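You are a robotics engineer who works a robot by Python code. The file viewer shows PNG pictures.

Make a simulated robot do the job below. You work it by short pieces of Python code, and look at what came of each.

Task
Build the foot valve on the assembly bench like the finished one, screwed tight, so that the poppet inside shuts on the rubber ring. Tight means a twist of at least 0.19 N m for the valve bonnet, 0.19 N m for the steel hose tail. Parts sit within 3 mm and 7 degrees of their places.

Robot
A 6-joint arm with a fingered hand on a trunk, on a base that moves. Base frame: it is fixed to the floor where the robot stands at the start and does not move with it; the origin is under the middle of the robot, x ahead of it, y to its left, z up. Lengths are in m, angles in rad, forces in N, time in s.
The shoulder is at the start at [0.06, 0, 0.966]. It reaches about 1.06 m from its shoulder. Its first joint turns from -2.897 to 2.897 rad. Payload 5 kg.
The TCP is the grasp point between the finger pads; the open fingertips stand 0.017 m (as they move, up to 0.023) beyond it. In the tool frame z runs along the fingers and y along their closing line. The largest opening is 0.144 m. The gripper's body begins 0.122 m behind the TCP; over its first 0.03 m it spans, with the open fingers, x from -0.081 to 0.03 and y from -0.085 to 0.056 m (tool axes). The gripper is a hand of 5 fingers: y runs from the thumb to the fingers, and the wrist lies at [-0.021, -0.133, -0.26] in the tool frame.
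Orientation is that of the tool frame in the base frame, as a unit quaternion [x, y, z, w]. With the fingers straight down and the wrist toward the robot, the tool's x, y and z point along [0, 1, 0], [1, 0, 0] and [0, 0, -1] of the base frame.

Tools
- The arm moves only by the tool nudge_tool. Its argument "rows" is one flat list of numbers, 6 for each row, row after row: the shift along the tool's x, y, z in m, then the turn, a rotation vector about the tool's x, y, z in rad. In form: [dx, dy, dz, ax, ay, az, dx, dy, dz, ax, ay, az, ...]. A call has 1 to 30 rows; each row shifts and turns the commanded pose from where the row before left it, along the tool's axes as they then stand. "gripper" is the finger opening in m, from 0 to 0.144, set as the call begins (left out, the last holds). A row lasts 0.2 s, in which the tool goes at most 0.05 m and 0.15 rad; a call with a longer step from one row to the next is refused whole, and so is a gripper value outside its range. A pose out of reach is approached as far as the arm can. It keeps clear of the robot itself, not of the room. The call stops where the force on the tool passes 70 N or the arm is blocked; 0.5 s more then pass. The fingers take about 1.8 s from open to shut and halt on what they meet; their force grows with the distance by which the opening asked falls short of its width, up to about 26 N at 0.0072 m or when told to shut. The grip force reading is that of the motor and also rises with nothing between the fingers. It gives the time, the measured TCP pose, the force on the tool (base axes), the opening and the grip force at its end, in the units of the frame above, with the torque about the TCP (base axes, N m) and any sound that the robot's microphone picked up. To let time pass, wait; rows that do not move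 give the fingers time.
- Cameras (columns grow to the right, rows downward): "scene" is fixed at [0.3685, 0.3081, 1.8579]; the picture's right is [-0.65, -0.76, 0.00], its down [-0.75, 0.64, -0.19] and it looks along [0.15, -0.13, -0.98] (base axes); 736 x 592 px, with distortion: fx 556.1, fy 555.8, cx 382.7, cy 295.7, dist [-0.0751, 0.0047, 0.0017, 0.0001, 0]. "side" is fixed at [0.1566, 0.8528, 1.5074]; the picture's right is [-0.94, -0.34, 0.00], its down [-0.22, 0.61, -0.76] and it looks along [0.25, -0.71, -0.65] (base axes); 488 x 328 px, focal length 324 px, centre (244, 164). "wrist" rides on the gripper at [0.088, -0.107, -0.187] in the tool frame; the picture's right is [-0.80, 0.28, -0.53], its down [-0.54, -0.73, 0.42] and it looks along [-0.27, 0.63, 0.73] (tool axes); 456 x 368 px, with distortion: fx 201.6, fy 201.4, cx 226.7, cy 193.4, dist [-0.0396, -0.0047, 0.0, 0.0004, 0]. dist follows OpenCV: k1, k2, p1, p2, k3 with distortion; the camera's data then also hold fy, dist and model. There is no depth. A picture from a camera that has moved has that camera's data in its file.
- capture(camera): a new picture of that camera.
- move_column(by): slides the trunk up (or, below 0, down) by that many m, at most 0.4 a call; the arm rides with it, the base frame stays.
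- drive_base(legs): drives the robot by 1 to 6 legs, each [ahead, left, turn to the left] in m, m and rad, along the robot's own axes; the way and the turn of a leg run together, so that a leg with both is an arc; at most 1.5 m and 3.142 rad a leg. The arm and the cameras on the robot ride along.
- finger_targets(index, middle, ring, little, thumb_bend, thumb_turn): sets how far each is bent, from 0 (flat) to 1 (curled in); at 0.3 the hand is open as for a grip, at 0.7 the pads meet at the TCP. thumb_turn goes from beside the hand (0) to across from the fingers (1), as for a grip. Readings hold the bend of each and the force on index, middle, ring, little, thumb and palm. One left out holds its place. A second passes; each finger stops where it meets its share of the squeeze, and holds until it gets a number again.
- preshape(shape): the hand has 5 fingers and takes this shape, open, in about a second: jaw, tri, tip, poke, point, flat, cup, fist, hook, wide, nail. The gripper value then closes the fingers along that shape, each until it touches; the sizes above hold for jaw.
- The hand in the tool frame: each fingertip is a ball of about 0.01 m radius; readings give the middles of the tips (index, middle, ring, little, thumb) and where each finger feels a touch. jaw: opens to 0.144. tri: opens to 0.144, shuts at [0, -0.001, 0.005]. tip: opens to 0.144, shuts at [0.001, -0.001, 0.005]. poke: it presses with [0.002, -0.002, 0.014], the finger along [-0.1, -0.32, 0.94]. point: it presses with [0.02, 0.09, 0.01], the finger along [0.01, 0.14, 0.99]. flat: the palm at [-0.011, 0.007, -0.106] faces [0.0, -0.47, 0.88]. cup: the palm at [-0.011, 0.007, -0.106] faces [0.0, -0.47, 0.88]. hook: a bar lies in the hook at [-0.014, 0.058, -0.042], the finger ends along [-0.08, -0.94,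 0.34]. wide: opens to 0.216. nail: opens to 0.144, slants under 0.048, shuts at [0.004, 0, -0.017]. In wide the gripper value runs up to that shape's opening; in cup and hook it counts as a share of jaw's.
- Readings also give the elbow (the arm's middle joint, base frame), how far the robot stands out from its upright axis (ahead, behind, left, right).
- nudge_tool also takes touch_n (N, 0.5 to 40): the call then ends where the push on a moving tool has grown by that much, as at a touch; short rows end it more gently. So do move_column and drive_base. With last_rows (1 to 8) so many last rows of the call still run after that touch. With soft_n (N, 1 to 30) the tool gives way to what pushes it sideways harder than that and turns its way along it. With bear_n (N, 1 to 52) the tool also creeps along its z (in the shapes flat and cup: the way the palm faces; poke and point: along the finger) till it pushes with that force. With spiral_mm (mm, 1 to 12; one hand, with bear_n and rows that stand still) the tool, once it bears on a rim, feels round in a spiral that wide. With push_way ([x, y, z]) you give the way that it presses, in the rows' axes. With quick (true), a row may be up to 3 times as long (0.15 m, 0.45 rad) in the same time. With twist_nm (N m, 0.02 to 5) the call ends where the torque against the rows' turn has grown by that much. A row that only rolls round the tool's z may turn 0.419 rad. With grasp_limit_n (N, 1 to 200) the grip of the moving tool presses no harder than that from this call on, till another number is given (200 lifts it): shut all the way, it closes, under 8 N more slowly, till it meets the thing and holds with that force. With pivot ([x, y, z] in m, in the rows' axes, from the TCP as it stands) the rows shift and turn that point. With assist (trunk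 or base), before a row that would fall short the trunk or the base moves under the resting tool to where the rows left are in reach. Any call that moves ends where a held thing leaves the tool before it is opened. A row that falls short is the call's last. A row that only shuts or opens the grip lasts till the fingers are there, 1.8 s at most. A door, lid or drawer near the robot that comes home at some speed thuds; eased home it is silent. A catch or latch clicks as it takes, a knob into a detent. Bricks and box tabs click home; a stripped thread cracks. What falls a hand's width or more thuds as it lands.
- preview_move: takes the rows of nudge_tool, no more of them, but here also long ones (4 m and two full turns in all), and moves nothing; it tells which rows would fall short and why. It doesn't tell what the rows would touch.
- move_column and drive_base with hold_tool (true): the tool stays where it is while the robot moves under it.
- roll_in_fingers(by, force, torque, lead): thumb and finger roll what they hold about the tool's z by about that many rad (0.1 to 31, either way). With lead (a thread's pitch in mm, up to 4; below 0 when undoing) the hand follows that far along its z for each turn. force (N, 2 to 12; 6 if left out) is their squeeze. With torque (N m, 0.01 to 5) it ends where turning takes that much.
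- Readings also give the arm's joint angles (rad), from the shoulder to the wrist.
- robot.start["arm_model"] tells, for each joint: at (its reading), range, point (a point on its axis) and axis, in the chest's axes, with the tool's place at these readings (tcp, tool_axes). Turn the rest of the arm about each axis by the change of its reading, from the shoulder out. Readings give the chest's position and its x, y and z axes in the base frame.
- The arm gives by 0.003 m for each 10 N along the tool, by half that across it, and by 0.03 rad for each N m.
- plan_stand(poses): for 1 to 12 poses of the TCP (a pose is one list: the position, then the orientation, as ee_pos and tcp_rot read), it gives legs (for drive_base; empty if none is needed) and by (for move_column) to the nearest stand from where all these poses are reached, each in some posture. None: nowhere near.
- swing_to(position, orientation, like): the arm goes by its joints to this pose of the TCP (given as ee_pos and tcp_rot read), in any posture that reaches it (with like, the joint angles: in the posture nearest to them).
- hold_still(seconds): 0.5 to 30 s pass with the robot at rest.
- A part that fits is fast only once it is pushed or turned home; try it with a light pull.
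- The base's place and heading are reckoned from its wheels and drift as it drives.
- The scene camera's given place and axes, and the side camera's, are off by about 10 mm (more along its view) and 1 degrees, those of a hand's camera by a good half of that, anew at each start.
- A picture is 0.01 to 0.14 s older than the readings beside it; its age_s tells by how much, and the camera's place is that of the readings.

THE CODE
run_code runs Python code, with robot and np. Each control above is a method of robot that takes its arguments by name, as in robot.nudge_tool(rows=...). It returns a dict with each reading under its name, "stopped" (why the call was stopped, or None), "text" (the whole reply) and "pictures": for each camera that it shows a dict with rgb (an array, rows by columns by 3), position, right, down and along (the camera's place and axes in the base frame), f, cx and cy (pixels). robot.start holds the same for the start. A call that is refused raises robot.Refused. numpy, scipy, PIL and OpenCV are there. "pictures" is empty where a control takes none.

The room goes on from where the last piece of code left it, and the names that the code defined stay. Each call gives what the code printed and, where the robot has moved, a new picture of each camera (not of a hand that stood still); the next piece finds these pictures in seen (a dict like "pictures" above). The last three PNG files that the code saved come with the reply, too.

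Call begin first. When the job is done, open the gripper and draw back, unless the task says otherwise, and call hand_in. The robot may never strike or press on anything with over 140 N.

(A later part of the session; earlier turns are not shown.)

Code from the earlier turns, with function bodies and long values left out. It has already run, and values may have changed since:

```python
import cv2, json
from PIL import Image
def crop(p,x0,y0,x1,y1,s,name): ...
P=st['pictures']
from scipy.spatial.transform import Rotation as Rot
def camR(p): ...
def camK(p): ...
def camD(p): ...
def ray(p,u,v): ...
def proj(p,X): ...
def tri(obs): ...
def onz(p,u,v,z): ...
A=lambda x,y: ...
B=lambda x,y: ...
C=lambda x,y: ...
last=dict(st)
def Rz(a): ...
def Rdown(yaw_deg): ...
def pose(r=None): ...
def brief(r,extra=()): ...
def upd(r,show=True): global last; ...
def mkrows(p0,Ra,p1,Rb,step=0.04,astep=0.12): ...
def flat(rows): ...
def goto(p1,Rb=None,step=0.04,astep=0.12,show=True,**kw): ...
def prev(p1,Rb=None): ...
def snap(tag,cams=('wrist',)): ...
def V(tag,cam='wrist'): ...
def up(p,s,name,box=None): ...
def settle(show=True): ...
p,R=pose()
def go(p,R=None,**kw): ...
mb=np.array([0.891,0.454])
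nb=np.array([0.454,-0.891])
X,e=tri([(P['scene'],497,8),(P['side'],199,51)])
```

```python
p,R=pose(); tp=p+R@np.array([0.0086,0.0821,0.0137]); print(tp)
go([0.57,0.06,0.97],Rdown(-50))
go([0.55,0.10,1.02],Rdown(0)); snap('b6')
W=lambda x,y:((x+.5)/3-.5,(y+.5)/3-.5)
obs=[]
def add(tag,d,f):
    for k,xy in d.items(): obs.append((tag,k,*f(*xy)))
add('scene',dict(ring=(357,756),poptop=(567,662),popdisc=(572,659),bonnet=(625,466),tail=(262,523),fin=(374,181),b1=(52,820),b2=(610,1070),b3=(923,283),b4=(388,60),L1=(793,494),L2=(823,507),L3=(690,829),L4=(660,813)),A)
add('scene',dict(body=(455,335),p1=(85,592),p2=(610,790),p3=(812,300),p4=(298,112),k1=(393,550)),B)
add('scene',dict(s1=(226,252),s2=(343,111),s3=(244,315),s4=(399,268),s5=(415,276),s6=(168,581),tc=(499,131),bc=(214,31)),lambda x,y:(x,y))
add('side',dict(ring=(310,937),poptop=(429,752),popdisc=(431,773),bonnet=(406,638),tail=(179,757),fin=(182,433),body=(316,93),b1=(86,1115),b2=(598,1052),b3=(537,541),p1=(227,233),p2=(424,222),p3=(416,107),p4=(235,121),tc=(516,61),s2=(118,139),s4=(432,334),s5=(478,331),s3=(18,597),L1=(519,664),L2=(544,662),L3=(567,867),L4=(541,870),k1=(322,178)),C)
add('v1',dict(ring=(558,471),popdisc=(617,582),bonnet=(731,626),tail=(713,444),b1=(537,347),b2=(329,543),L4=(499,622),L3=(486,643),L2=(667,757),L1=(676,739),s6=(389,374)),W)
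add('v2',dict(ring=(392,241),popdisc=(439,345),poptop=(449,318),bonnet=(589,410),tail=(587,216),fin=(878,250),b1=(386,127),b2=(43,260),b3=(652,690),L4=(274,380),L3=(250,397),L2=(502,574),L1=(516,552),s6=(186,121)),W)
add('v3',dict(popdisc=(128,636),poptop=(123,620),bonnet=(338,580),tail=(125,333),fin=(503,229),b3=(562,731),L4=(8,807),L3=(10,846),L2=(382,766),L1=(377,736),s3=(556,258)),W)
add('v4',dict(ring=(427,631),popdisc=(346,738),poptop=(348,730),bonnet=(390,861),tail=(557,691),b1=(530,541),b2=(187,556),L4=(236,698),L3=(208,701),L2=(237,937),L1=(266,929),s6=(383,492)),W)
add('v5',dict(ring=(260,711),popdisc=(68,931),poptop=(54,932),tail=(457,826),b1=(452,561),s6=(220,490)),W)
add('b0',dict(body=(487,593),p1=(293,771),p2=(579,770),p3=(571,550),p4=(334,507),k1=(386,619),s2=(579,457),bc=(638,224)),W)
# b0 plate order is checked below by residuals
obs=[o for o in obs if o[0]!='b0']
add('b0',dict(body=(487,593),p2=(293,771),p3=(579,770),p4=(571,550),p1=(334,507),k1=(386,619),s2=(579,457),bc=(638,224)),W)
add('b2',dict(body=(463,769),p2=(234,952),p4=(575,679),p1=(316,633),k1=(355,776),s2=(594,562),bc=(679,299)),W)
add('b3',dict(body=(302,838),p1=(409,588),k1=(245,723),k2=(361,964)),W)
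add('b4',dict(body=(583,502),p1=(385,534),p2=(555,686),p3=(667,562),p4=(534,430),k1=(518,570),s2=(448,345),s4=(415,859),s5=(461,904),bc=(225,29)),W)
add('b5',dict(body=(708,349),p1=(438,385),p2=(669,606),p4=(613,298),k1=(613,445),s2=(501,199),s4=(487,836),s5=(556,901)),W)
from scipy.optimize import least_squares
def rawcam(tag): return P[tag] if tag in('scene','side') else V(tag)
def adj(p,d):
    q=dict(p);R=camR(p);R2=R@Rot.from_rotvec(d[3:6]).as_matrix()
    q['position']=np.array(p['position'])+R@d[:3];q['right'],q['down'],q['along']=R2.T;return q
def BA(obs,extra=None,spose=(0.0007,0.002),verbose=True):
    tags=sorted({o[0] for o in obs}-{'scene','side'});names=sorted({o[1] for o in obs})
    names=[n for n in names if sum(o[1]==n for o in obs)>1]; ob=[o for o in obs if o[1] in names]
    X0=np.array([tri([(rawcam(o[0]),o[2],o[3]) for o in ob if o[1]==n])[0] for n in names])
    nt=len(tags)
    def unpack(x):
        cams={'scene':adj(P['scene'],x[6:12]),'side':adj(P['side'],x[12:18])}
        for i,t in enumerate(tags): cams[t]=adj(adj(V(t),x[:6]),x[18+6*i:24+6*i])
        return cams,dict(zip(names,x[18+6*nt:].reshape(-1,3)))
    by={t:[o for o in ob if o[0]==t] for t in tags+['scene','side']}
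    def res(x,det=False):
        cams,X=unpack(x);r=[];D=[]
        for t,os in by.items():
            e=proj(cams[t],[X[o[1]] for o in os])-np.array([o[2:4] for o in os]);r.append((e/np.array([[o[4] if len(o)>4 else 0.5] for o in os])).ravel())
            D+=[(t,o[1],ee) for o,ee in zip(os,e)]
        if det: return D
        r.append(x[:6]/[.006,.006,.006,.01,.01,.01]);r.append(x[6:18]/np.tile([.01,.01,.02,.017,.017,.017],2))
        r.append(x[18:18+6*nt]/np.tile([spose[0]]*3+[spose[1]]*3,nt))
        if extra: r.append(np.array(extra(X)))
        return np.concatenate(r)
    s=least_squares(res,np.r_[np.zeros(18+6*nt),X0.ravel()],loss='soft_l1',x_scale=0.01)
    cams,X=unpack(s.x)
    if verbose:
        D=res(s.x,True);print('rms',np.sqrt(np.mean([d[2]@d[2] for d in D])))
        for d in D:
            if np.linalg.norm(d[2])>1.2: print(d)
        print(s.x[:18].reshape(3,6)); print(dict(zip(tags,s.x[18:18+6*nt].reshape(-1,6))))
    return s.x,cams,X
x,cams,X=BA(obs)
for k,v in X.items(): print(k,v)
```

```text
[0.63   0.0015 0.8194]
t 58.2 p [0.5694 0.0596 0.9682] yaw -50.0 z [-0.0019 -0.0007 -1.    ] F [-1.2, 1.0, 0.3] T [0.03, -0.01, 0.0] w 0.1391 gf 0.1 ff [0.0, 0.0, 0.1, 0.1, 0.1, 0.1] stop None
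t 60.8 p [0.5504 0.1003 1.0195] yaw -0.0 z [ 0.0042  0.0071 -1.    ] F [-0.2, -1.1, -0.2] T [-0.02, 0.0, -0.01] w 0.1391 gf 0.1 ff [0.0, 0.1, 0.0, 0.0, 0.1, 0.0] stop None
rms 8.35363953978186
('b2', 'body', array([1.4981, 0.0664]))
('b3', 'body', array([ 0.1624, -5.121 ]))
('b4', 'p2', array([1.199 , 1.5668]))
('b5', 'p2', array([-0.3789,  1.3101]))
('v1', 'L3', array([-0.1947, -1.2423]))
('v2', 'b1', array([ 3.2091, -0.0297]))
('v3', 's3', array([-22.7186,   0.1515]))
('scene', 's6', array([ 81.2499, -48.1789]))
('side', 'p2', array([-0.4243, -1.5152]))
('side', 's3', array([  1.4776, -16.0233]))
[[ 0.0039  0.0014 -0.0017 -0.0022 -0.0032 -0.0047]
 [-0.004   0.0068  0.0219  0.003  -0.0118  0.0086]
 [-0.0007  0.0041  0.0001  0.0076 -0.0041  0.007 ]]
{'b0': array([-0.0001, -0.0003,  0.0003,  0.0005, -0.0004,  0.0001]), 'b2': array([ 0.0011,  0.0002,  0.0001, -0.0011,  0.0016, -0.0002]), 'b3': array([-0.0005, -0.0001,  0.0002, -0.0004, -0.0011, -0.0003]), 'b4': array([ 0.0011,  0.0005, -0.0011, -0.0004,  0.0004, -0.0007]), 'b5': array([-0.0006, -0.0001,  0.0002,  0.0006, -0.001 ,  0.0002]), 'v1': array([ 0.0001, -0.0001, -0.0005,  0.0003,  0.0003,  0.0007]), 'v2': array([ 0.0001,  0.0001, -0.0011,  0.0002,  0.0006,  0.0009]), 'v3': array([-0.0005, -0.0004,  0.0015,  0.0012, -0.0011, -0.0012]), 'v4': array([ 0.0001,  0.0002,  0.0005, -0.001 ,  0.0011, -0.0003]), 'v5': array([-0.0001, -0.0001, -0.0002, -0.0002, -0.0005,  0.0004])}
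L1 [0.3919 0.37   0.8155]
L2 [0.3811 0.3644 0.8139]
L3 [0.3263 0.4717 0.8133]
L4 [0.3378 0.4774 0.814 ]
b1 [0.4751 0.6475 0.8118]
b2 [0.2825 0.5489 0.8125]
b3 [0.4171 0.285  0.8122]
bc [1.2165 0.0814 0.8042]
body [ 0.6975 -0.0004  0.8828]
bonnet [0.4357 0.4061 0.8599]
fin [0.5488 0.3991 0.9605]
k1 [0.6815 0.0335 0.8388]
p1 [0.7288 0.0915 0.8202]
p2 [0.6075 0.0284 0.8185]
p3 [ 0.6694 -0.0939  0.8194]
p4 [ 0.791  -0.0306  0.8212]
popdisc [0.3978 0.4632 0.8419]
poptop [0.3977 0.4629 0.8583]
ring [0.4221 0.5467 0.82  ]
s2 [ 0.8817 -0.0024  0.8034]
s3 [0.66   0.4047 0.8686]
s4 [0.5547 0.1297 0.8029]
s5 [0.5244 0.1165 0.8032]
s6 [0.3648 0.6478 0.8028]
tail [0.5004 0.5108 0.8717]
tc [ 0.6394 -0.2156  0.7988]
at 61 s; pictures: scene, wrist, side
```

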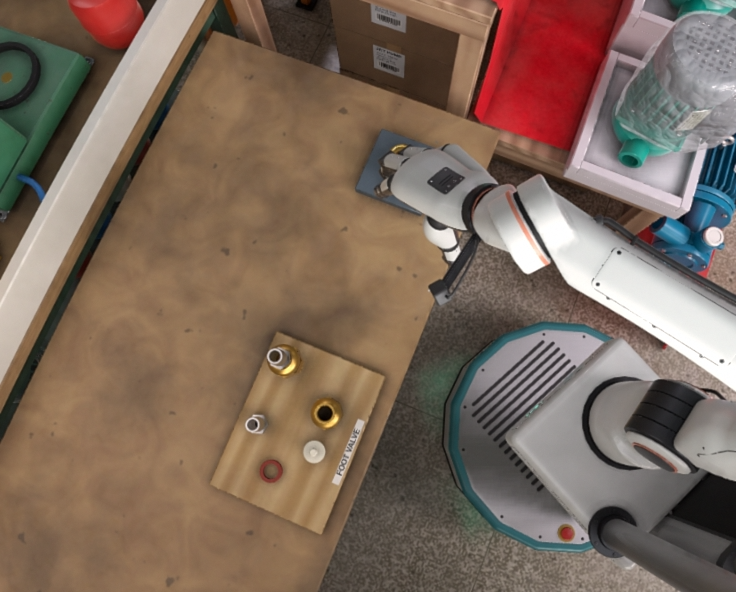

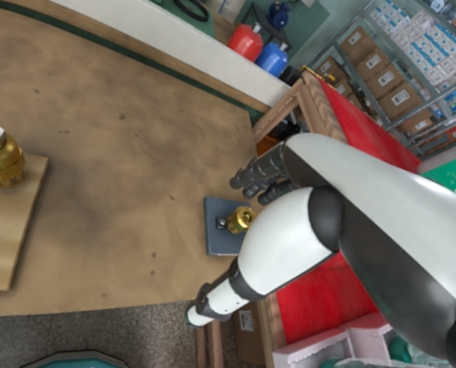

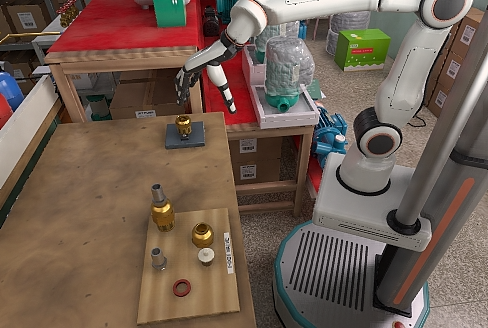

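```python
bad={('b2','body'),('b3','body'),('v2','b1'),('v3','s3'),('scene','s6'),('b4','p2'),('b5','p2'),('side','p2')}
obs=[o for o in obs if (o[0],o[1]) not in bad]
def extra(X):
    r=[(X[k][2]-0.8194)/0.0005 for k in('p1','p2','p3','p4')]
    zb=np.mean([X[k][2] for k in('s2','s3','s4','s5','s6')]);r+=[(X[k][2]-zb)/0.0005 for k in('s2','s3','s4','s5','s6')]
    zb=np.mean([X[k][2] for k in('L1','L2','L3','L4')]);r+=[(X[k][2]-zb)/0.0005 for k in('L1','L2','L3','L4')]
    return r
x,cams,X=BA(obs,extra)
for k,v in X.items(): print(k,v)
def cal(p,cam='wrist'): return adj(p,{'wrist':x[:6],'scene':x[6:12],'side':x[12:18]}[cam])
def rect(p,c,half=0.04,N=400,e1=(1,0,0),e2=(0,-1,0)):
    g=(np.arange(N)+.5)/N*2*half-half;a,b=np.meshgrid(g,g)
    Xs=np.array(c)+a.reshape(-1,1)*np.array(e1)+b.reshape(-1,1)*np.array(e2)
    Xc=(Xs-np.array(p['position']))@camR(p);n=Xc[:,:2]/Xc[:,2:];k1,k2,p1,p2,k3=camD(p);r2=(n**2).sum(1)
    f=1+k1*r2+k2*r2**2+k3*r2**3
    u=(n[:,0]*f+2*p1*n[:,0]*n[:,1]+p2*(r2+2*n[:,0]**2))*p['f']+p['cx'];v=(n[:,1]*f+p1*(r2+2*n[:,1]**2)+2*p2*n[:,0]*n[:,1])*p.get('fy',p['f'])+p['cy']
    return cv2.remap(np.ascontiguousarray(p['rgb']),u.reshape(N,N).astype('f4'),v.reshape(N,N).astype('f4'),cv2.INTER_CUBIC)
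def ticks(im,half,radii=()):
    im=im.copy();N=im.shape[0];s=N/2/half
    for r in radii:
        for a in np.arange(0,360,15): cv2.circle(im,(int(round(N/2-.5+r*s*np.cos(np.radians(a)))),int(round(N/2-.5+r*s*np.sin(np.radians(a))))),1,(0,255,255),-1)
    cv2.drawMarker(im,(N//2,N//2),(255,0,0),cv2.MARKER_CROSS,10,1);return im
def tile(ims,n,name):
    while len(ims)%n: ims=ims+[np.zeros_like(ims[0])]
    Image.fromarray(np.vstack([np.hstack(ims[i:i+n]) for i in range(0,len(ims),n)])).save(name)
tile([ticks(rect(cams[t],X['body'],0.04,480),0.04,(0.024,)) for t in('b0','b2','b3','b4','b5','scene')],3,'a.png')
```

```text
rms 0.42197015620807016
('v1', 'b1', array([ 1.069 , -0.5917]))
('v1', 'L3', array([-0.0989, -1.3041]))
('v3', 'L2', array([-0.005 , -1.2539]))
[[ 0.003   0.0011 -0.0017 -0.0034 -0.002  -0.0058]
 [-0.0027  0.0047  0.0224  0.0007 -0.0132  0.008 ]
 [-0.0016  0.0031 -0.0002  0.0061 -0.0032  0.005 ]]
{'b0': array([-0.0003, -0.0005,  0.0003,  0.0005, -0.001 ,  0.0002]), 'b2': array([ 0.0006,  0.0002, -0.    , -0.0011,  0.0014, -0.0002]), 'b3': array([-0.0003,  0.0001, -0.0001, -0.0002, -0.0007, -0.0001]), 'b4': array([ 0.0008,  0.0005, -0.0008, -0.0002,  0.0001, -0.0008]), 'b5': array([-0.0006, -0.0001,  0.0003,  0.0004, -0.001 , -0.0005]), 'v1': array([ 0.0001, -0.    , -0.0004,  0.0001,  0.0004,  0.001 ]), 'v2': array([ 0.0003,  0.0001, -0.0012,  0.0001,  0.0006,  0.001 ]), 'v3': array([-0.0003, -0.0002,  0.0011,  0.001 , -0.0003, -0.0007]), 'v4': array([ 0.0001,  0.0001,  0.0006, -0.0006,  0.0011, -0.0002]), 'v5': array([-0.    , -0.0001, -0.0001, -0.    , -0.0004,  0.0002])}
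L1 [0.392  0.37   0.8137]
L2 [0.3808 0.3645 0.8135]
L3 [0.326  0.4717 0.8133]
L4 [0.3375 0.4775 0.8135]
b1 [0.4752 0.6471 0.812 ]
b2 [0.2822 0.5491 0.8118]
b3 [0.4169 0.285  0.8117]
bc [1.2165 0.0821 0.8027]
body [0.6976 0.001  0.8828]
bonnet [0.4355 0.4062 0.8594]
fin [0.5488 0.3993 0.96  ]
k1 [0.6812 0.0339 0.8381]
p1 [0.7286 0.092  0.8194]
p2 [0.6068 0.0291 0.8193]
p3 [ 0.6692 -0.093   0.8194]
p4 [ 0.7913 -0.0303  0.8195]
popdisc [0.3976 0.4633 0.8414]
poptop [0.3974 0.4631 0.8579]
ring [0.4219 0.5469 0.8192]
s2 [ 0.8816 -0.0018  0.8023]
s3 [0.6787 0.4116 0.8023]
s4 [0.5548 0.1301 0.8023]
s5 [0.5245 0.1167 0.8023]
s6 [0.3646 0.6471 0.8024]
tail [0.5002 0.511  0.871 ]
tc [ 0.6394 -0.2149  0.7978]
at 61 s; pictures: a.png
```

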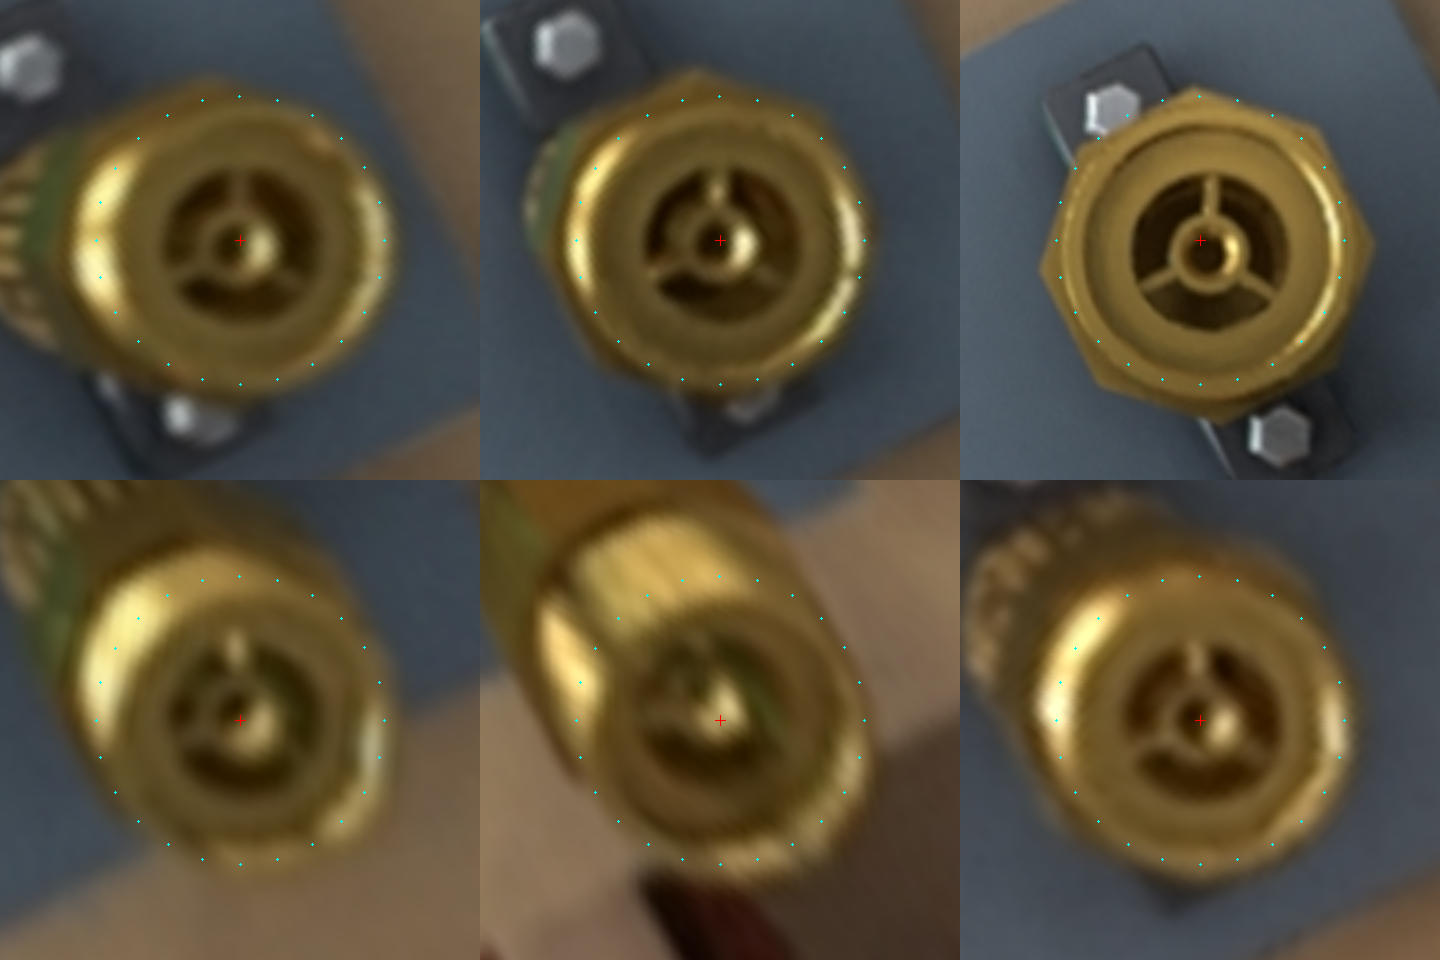

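```python
BODY=np.array([0.699,-0.0008,0.883])
tile([ticks(rect(cams[t],X['ring'],0.04,480),0.04,(0.02,0.014)) for t in('v1','v2','v4','v5','side','scene')],3,'a.png')
def sideview(p,c,half=0.05,N=500):
    d=np.array(c)-p['position'];d[2]=0;d/=np.linalg.norm(d);e1=np.cross(d,[0,0,1.])
    im=rect(p,c,half,N,e1,(0,0,-1)).copy();s=N/2/half
    for z in np.arange(np.ceil((c[2]-half)*100),(c[2]+half)*100)/100:
        y=int(round(N/2-(z-c[2])*s));cv2.line(im,(N//2-4,y),(N//2+4,y),(0,255,255),1);cv2.line(im,(0,y),(12,y),(0,255,255),1);cv2.putText(im,'%.2f'%z,(14,y+4),0,0.4,(0,255,255),1)
    for a in np.arange(-3,4)/100: cv2.line(im,(int(N/2+a*s),N-12),(int(N/2+a*s),N),(0,255,255),1)
    return im
c=lambda k,z:np.r_[X[k][:2],z]
tile([sideview(cams['v2'],c('popdisc',0.835)),sideview(cams['v2'],c('bonnet',0.835)),sideview(cams['v2'],c('tail',0.835)),sideview(cams['v2'],c('fin',0.885),0.1),sideview(cams['b5'],np.r_[BODY[:2],0.86]),sideview(cams['v3'],c('fin',0.885),0.1)],3,'b.png')
```

```text
at 61 s; pictures: a.png, b.png
```

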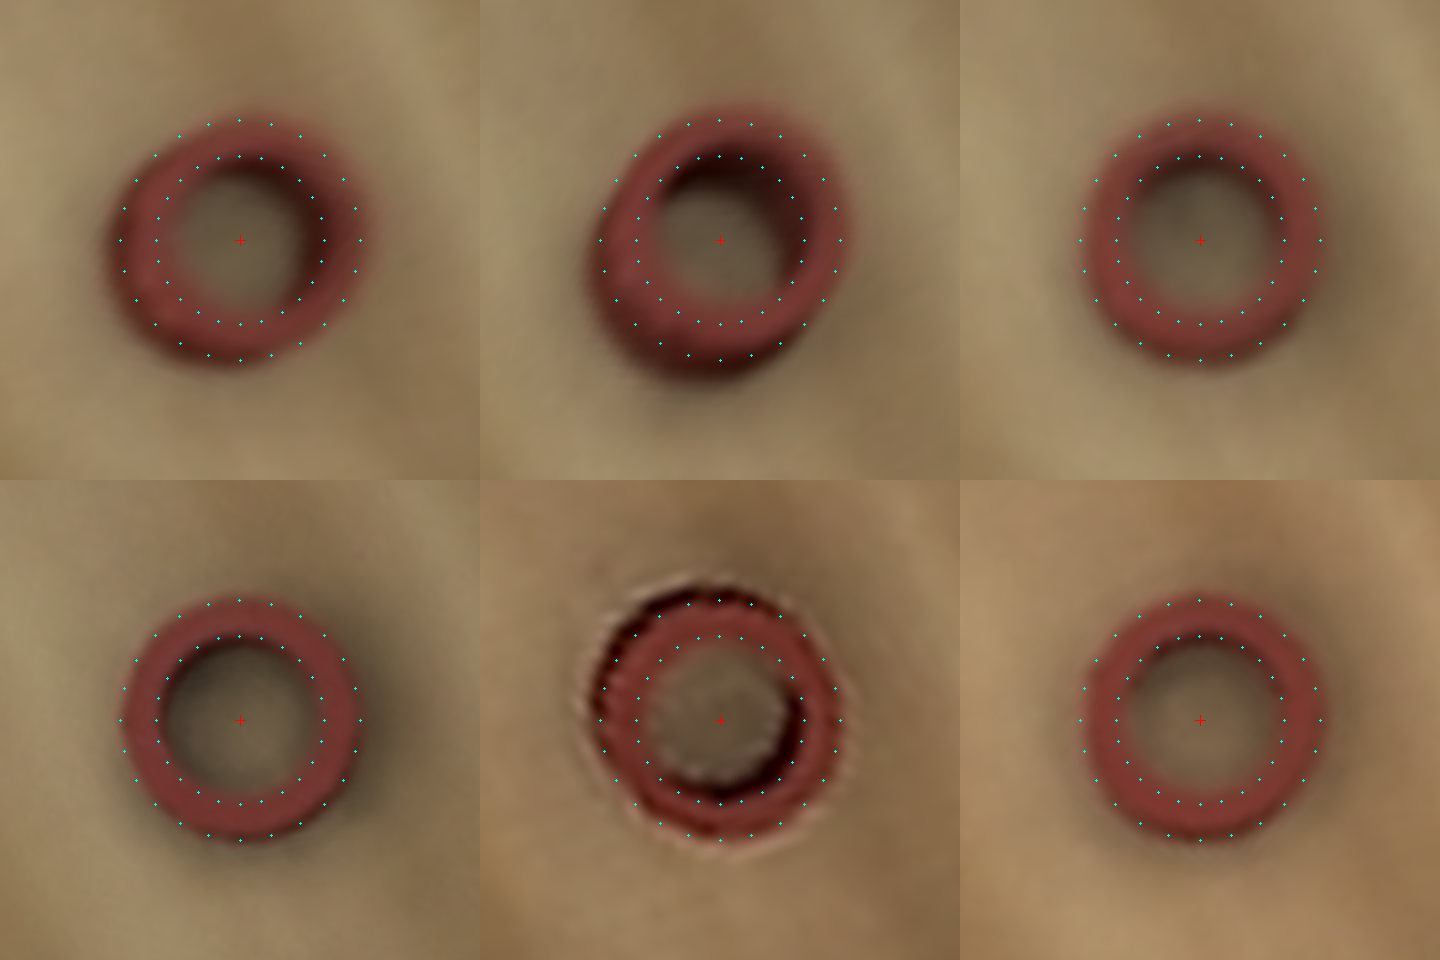

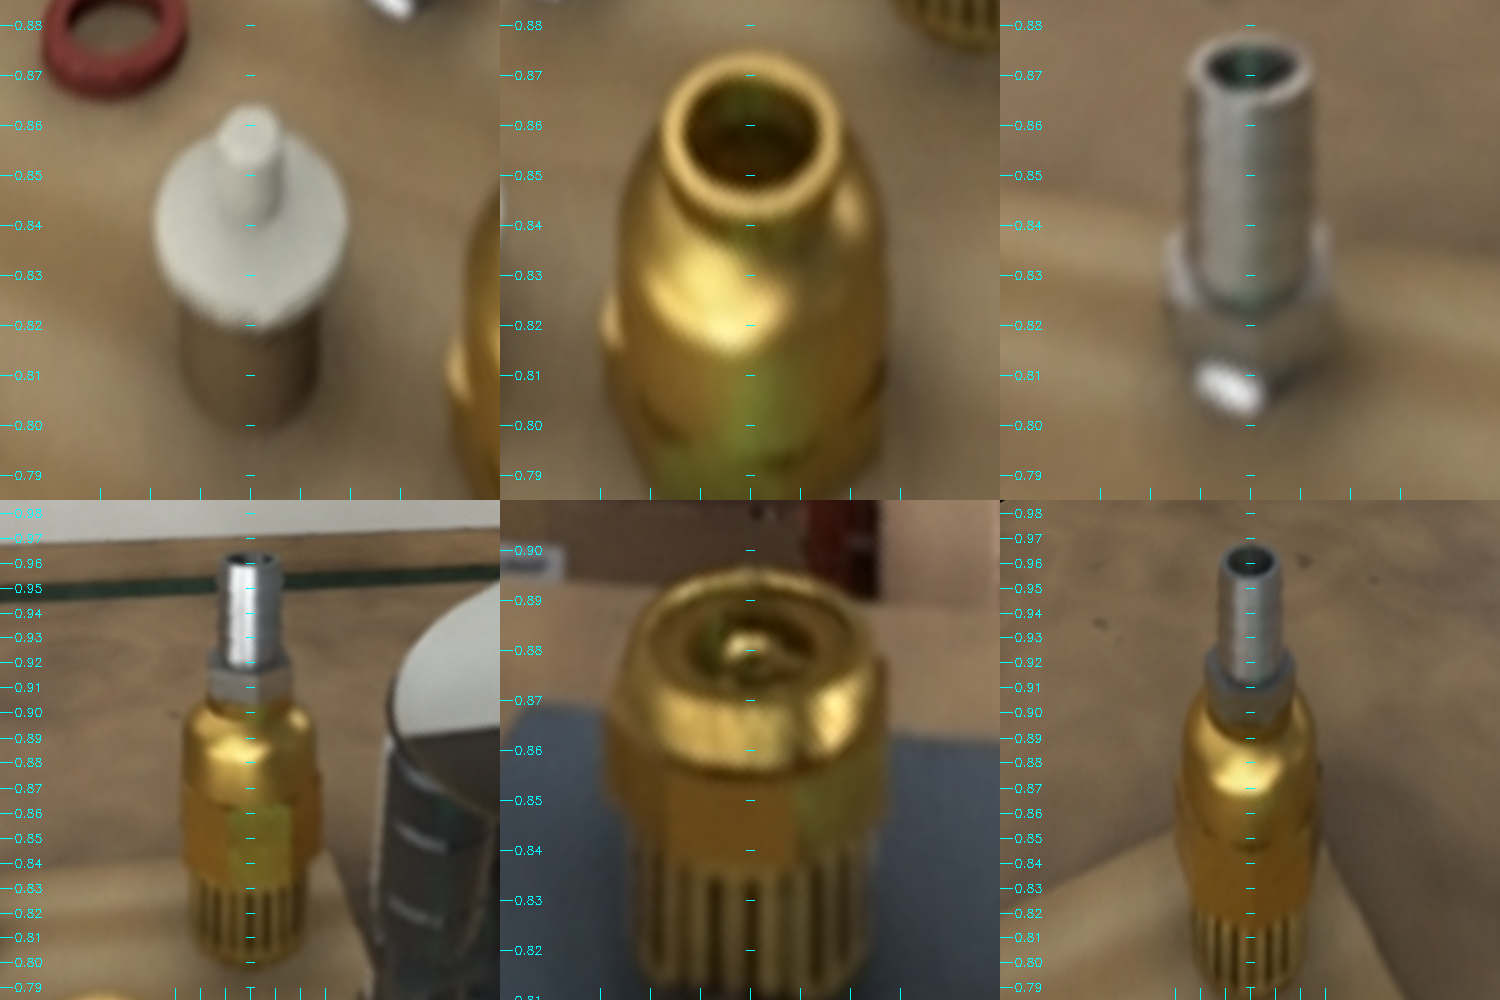

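```python
def grip(w,n=1,show=True,**kw): return upd(robot.nudge_tool(rows=[0.]*6*n,gripper=w,**kw),show)
ims=[]
for sh in('tri','tip','nail'):
    upd(robot.preshape(shape=sh),False)
    for w in(0.07,0.054,0.04,0.025,0.012):
        r=grip(w,show=False);print(sh,w,r['grip_width'],r['fingertips'])
        if w in(0.04,0.012): ims.append(robot.capture(camera='wrist')['pictures']['wrist']['rgb'])
tile(ims,3,'a.png')
```

```text
tri 0.07 0.0692 [[0.0114, 0.0446, 0.0065], [-0.0122, 0.0449, 0.006], [-0.035, -0.0101, -0.0773], [-0.0521, -0.0112, -0.0865], [0.0005, -0.0456, 0.0042]]
tri 0.054 0.0537 [[0.0116, 0.0355, 0.0065], [-0.0116, 0.0373, 0.0054], [-0.0358, -0.01, -0.0791], [-0.0521, -0.0112, -0.0865], [-0.0001, -0.0379, 0.0035]]
tri 0.04 0.0372 [[0.0115, 0.0249, 0.0044], [-0.0115, 0.0273, 0.0036], [-0.0353, -0.0086, -0.0809], [-0.0528, -0.011, -0.0889], [0.0003, -0.0244, 0.0033]]
tri 0.025 0.0239 [[0.0117, 0.0219, 0.0064], [-0.0122, 0.0233, 0.005], [-0.0346, -0.0097, -0.0794], [-0.0513, -0.0109, -0.0877], [0.0002, -0.0244, 0.0033]]
tri 0.012 0.0117 [[0.012, 0.0147, 0.0062], [-0.0118, 0.0163, 0.0046], [-0.0363, -0.0103, -0.0792], [-0.0519, -0.012, -0.0882], [-0.0001, -0.0161, 0.0045]]
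tip 0.07 0.066 [[0.0004, 0.0435, 0.0061], [-0.0116, -0.0049, -0.0666], [-0.0346, -0.01, -0.0779], [-0.0523, -0.0108, -0.0875], [0.0, -0.0454, 0.0047]]
tip 0.054 0.0539 [[0.0012, 0.0358, 0.0055], [-0.0121, -0.0059, -0.0667], [-0.0354, -0.0106, -0.0792], [-0.0522, -0.0127, -0.0886], [0.0008, -0.0371, 0.0034]]
tip 0.04 0.0377 [[0.0013, 0.0246, 0.0046], [-0.0126, -0.0055, -0.068], [-0.035, -0.0101, -0.0802], [-0.0522, -0.0118, -0.0894], [0.0013, -0.027, 0.0031]]
tip 0.025 0.0226 [[0.0006, 0.0217, 0.0054], [-0.0122, -0.0043, -0.067], [-0.0348, -0.0104, -0.0779], [-0.052, -0.0118, -0.0882], [-0.0002, -0.0239, 0.0051]]
tip 0.012 0.0141 [[0.0022, 0.011, 0.0037], [-0.0124, -0.0047, -0.0688], [-0.035, -0.0096, -0.081], [-0.0508, -0.0119, -0.0888], [0.0011, -0.0111, 0.0022]]
nail 0.07 0.0703 [[0.0001, 0.0439, 0.0036], [-0.0118, -0.0054, -0.0671], [-0.0352, -0.0103, -0.078], [-0.0518, -0.0119, -0.0872], [-0.0018, -0.0456, 0.0023]]
nail 0.054 0.0544 [[0.0007, 0.0372, -0.0103], [-0.0137, -0.0051, -0.067], [-0.0352, -0.0103, -0.078], [-0.0517, -0.0123, -0.088], [0.0017, -0.0384, -0.011]]
nail 0.04 0.0402 [[0.0023, 0.0304, -0.0158], [-0.0137, -0.0051, -0.067], [-0.0352, -0.0103, -0.078], [-0.0517, -0.0123, -0.088], [0.0024, -0.0318, -0.0163]]
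nail 0.025 0.0248 [[0.0042, 0.0224, -0.0163], [-0.0119, -0.0059, -0.0682], [-0.035, -0.0105, -0.0788], [-0.0518, -0.0119, -0.0876], [0.0039, -0.0227, -0.0178]]
nail 0.012 0.0119 [[0.0045, 0.0158, -0.0158], [-0.0119, -0.0059, -0.0682], [-0.035, -0.0105, -0.0788], [-0.0518, -0.0119, -0.0876], [0.003, -0.0183, -0.0183]]
at 84 s; pictures: scene, wrist, side, a.png
```

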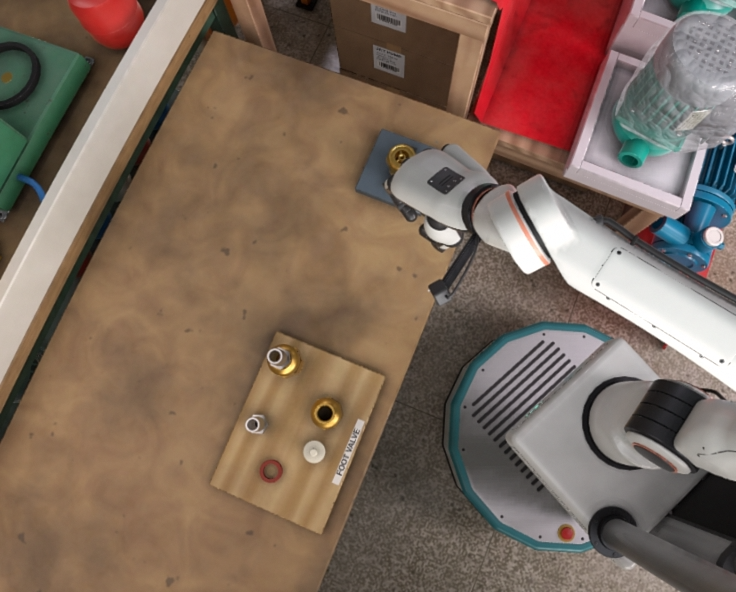

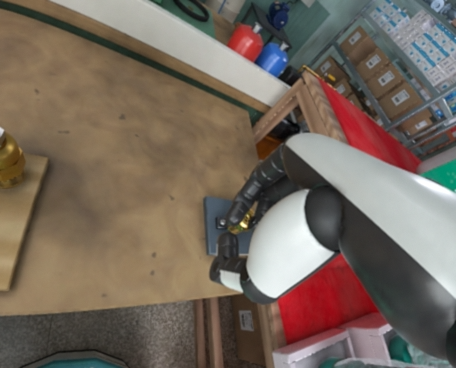

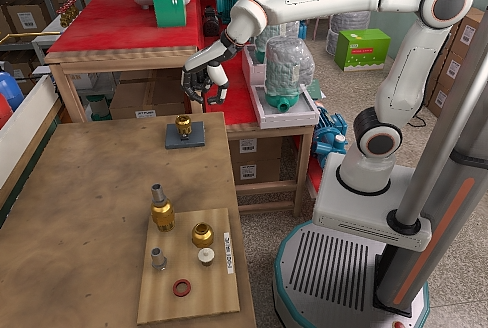

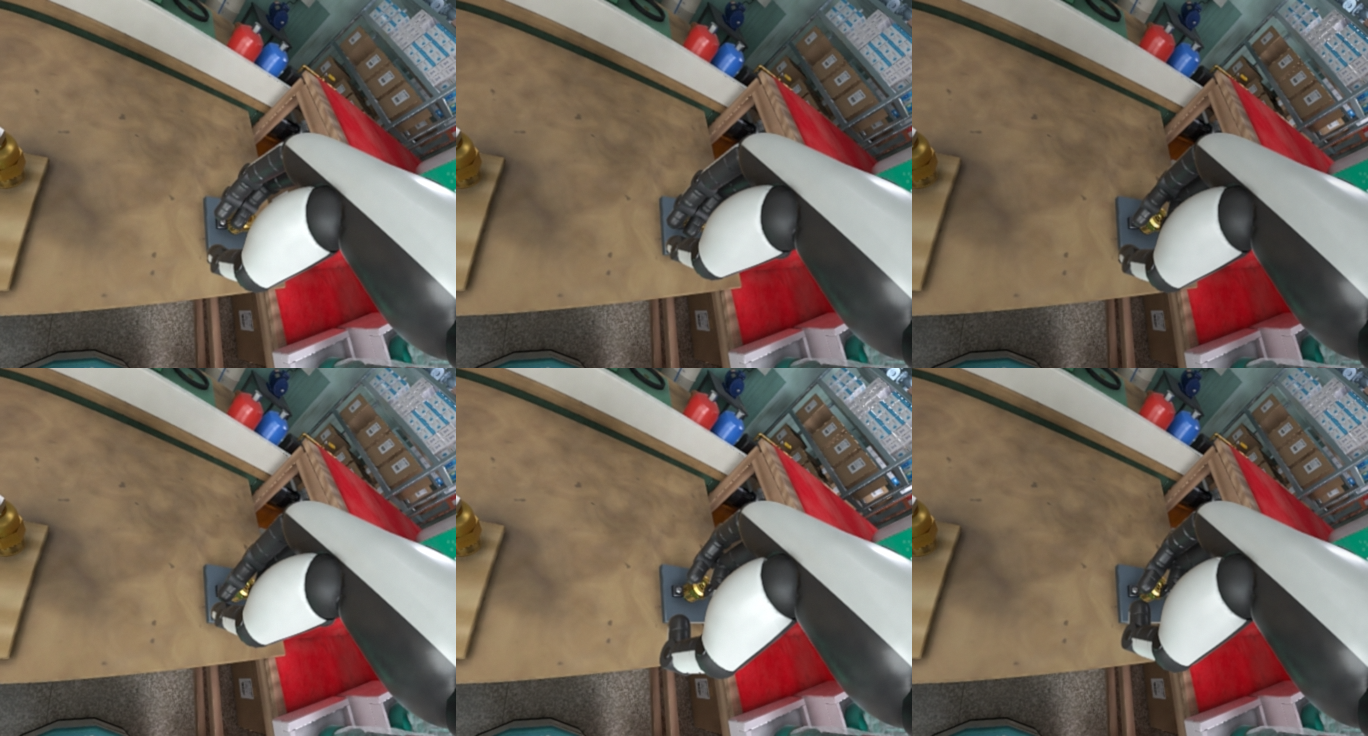

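```python
RING=np.array([0.4221,0.5469,0.819])
def tips(r=None): return np.array((r or last)['fingertips'],float)
def fine(p,R,tol=0.0005,n=3,**kw):
    for i in range(n):
        q,Q=pose()
        if np.linalg.norm(q-p)<tol and np.linalg.norm(Rot.from_matrix(Q.T@R).as_rotvec())<0.008: break
        rows=mkrows(q,Q,np.array(p),R,0.01,0.05)+[[0]*6]*2
        r=upd(robot.nudge_tool(rows=flat(rows),**kw),False)
        if r['stopped'] or np.linalg.norm(r['contact_force'])>6: brief(r); raise RuntimeError('contact')
    brief(last)
grip(0.06);grip(0.048,3);print(tips())
go([0.45,0.35,1.04],Rdown(50))
prev([0.42,0.547,1.02],Rdown(105))
go([0.42,0.547,1.02],Rdown(105))
go([0.422,0.547,0.89],Rdown(105))
s=snap('r0');print(last['joint angles'])
tile([ticks(rect(cal(s['wrist']),RING,0.04,480),0.04,(0.02,0.014))],1,'a.png')
```

```text
t 85.3 p [0.5503 0.1003 1.0195] yaw -0.0 z [ 0.0042  0.0071 -1.    ] F [-0.2, 0.7, -0.3] T [-0.01, 0.0, 0.0] w 0.0594 gf 0.2 ff [0.0, 0.1, 0.0, 0.0, 0.0, 0.0] stop None
t 86.6 p [0.5503 0.1003 1.0195] yaw -0.0 z [ 0.0042  0.0071 -1.    ] F [0.1, 0.1, -0.6] T [0.0, 0.02, 0.0] w 0.0451 gf 0.0 ff [0.0, 0.0, 0.1, 0.1, 0.1, 0.1] stop None
[[ 0.002   0.034  -0.0155]
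 [-0.0115 -0.005  -0.0671]
 [-0.0354 -0.0104 -0.0782]
 [-0.0516 -0.0121 -0.0881]
 [ 0.0021 -0.0345 -0.0185]]
t 89.4 p [0.4485 0.35   1.0391] yaw 50.1 z [ 0.0005 -0.0044 -1.    ] F [-0.1, 0.6, -0.4] T [0.0, -0.02, -0.03] w 0.0451 gf 0.0 ff [0.0, 0.1, 0.1, 0.0, 0.0, 0.1] stop None
every row is in reach
fingertips at the last pose, as now bent (base frame): [[0.409, 0.58, 1.036], [0.433, 0.546, 1.087], [0.457, 0.547, 1.098], [0.473, 0.549, 1.108], [0.427, 0.513, 1.038]]
t 92.1 p [0.4182 0.5447 1.0201] yaw 104.9 z [-0.0045  0.0034 -1.    ] F [-0.2, -0.6, -0.1] T [-0.01, 0.02, -0.03] w 0.0451 gf 0.0 ff [0.1, 0.0, 0.1, 0.0, 0.1, 0.0] stop None
t 94.0 p [0.4273 0.5452 0.8906] yaw 104.8 z [ 0.0025 -0.0037 -1.    ] F [-0.4, 0.9, 1.1] T [-0.02, 0.01, -0.01] w 0.0451 gf 0.0 ff [0.0, 0.0, 0.0, 0.0, 0.1, 0.0] stop None
[-0.785, 0.48, 0.0, 1.454, 0.372, 1.134, -1.684]
at 94 s; pictures: scene, wrist, side, a.png
```

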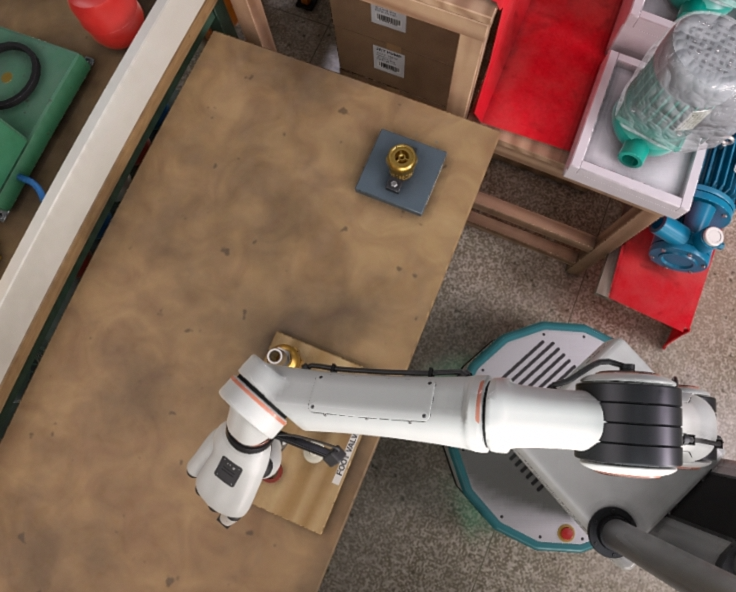

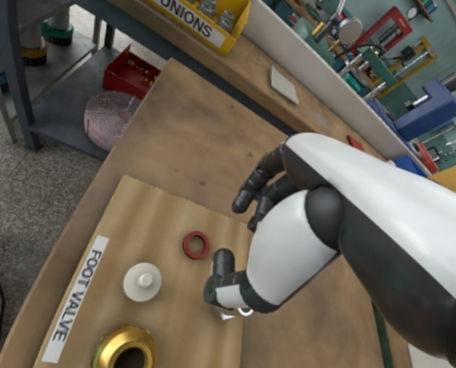

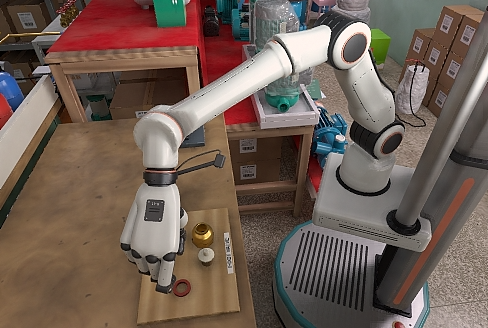

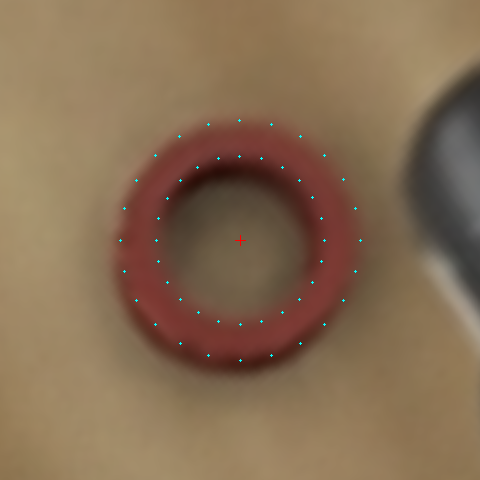

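```python
grip(0.058,2);grip(0.051,3);print(tips())
Rr=Rdown(105);t=tips();mid=(t[0]+t[4])/2
tgt=RING-Rr@np.array([mid[0]+0.0005,mid[1],0]);tgt[2]=0.828
goto(tgt,Rr,touch_n=4);fine(tgt,Rr)
s=snap('r1',('wrist','side'))
tile([ticks(rect(cal(s['wrist']),RING,0.06,600),0.06,(0.02,0.014))],1,'a.png')
up(s['wrist'],6,'b.png',(160,170,300,310));up(s['side'],8,'c.png',(130,230,240,320))
```

```text
t 94.9 p [0.4273 0.5452 0.8906] yaw 104.8 z [ 0.0025 -0.0037 -1.    ] F [0.7, 0.0, 0.2] T [-0.06, 0.02, 0.03] w 0.0573 gf 0.1 ff [0.0, 0.1, 0.0, 0.0, 0.0, 0.0] stop None
t 96.2 p [0.4273 0.5452 0.8906] yaw 104.8 z [ 0.0025 -0.0037 -1.    ] F [0.9, -0.2, -0.1] T [0.0, -0.01, -0.01] w 0.0506 gf 0.0 ff [0.0, 0.0, 0.1, 0.0, 0.1, 0.0] stop None
[[ 0.0016  0.0351 -0.013 ]
 [-0.013  -0.0049 -0.0679]
 [-0.0355 -0.0092 -0.0788]
 [-0.0516 -0.0121 -0.0881]
 [ 0.001  -0.0357 -0.0139]]
t 99.2 p [0.4255 0.5494 0.8255] yaw 104.9 z [ 0.0008 -0.0059 -1.    ] F [0.5, 0.5, 0.3] T [0.05, -0.03, -0.04] w 0.0505 gf 0.1 ff [0.0, 0.0, 0.0, 0.0, 0.1, 0.0] stop None
t 101.5 p [0.4221 0.5497 0.831 ] yaw 104.8 z [ 0.0062 -0.0012 -1.    ] F [0.1, 0.3, 0.2] T [0.03, -0.03, 0.02] w 0.0505 gf 0.1 ff [0.0, 0.0, 0.0, 0.0, 0.1, 0.0] stop None
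at 102 s; pictures: scene, wrist, side, a.png, b.png, c.png
```

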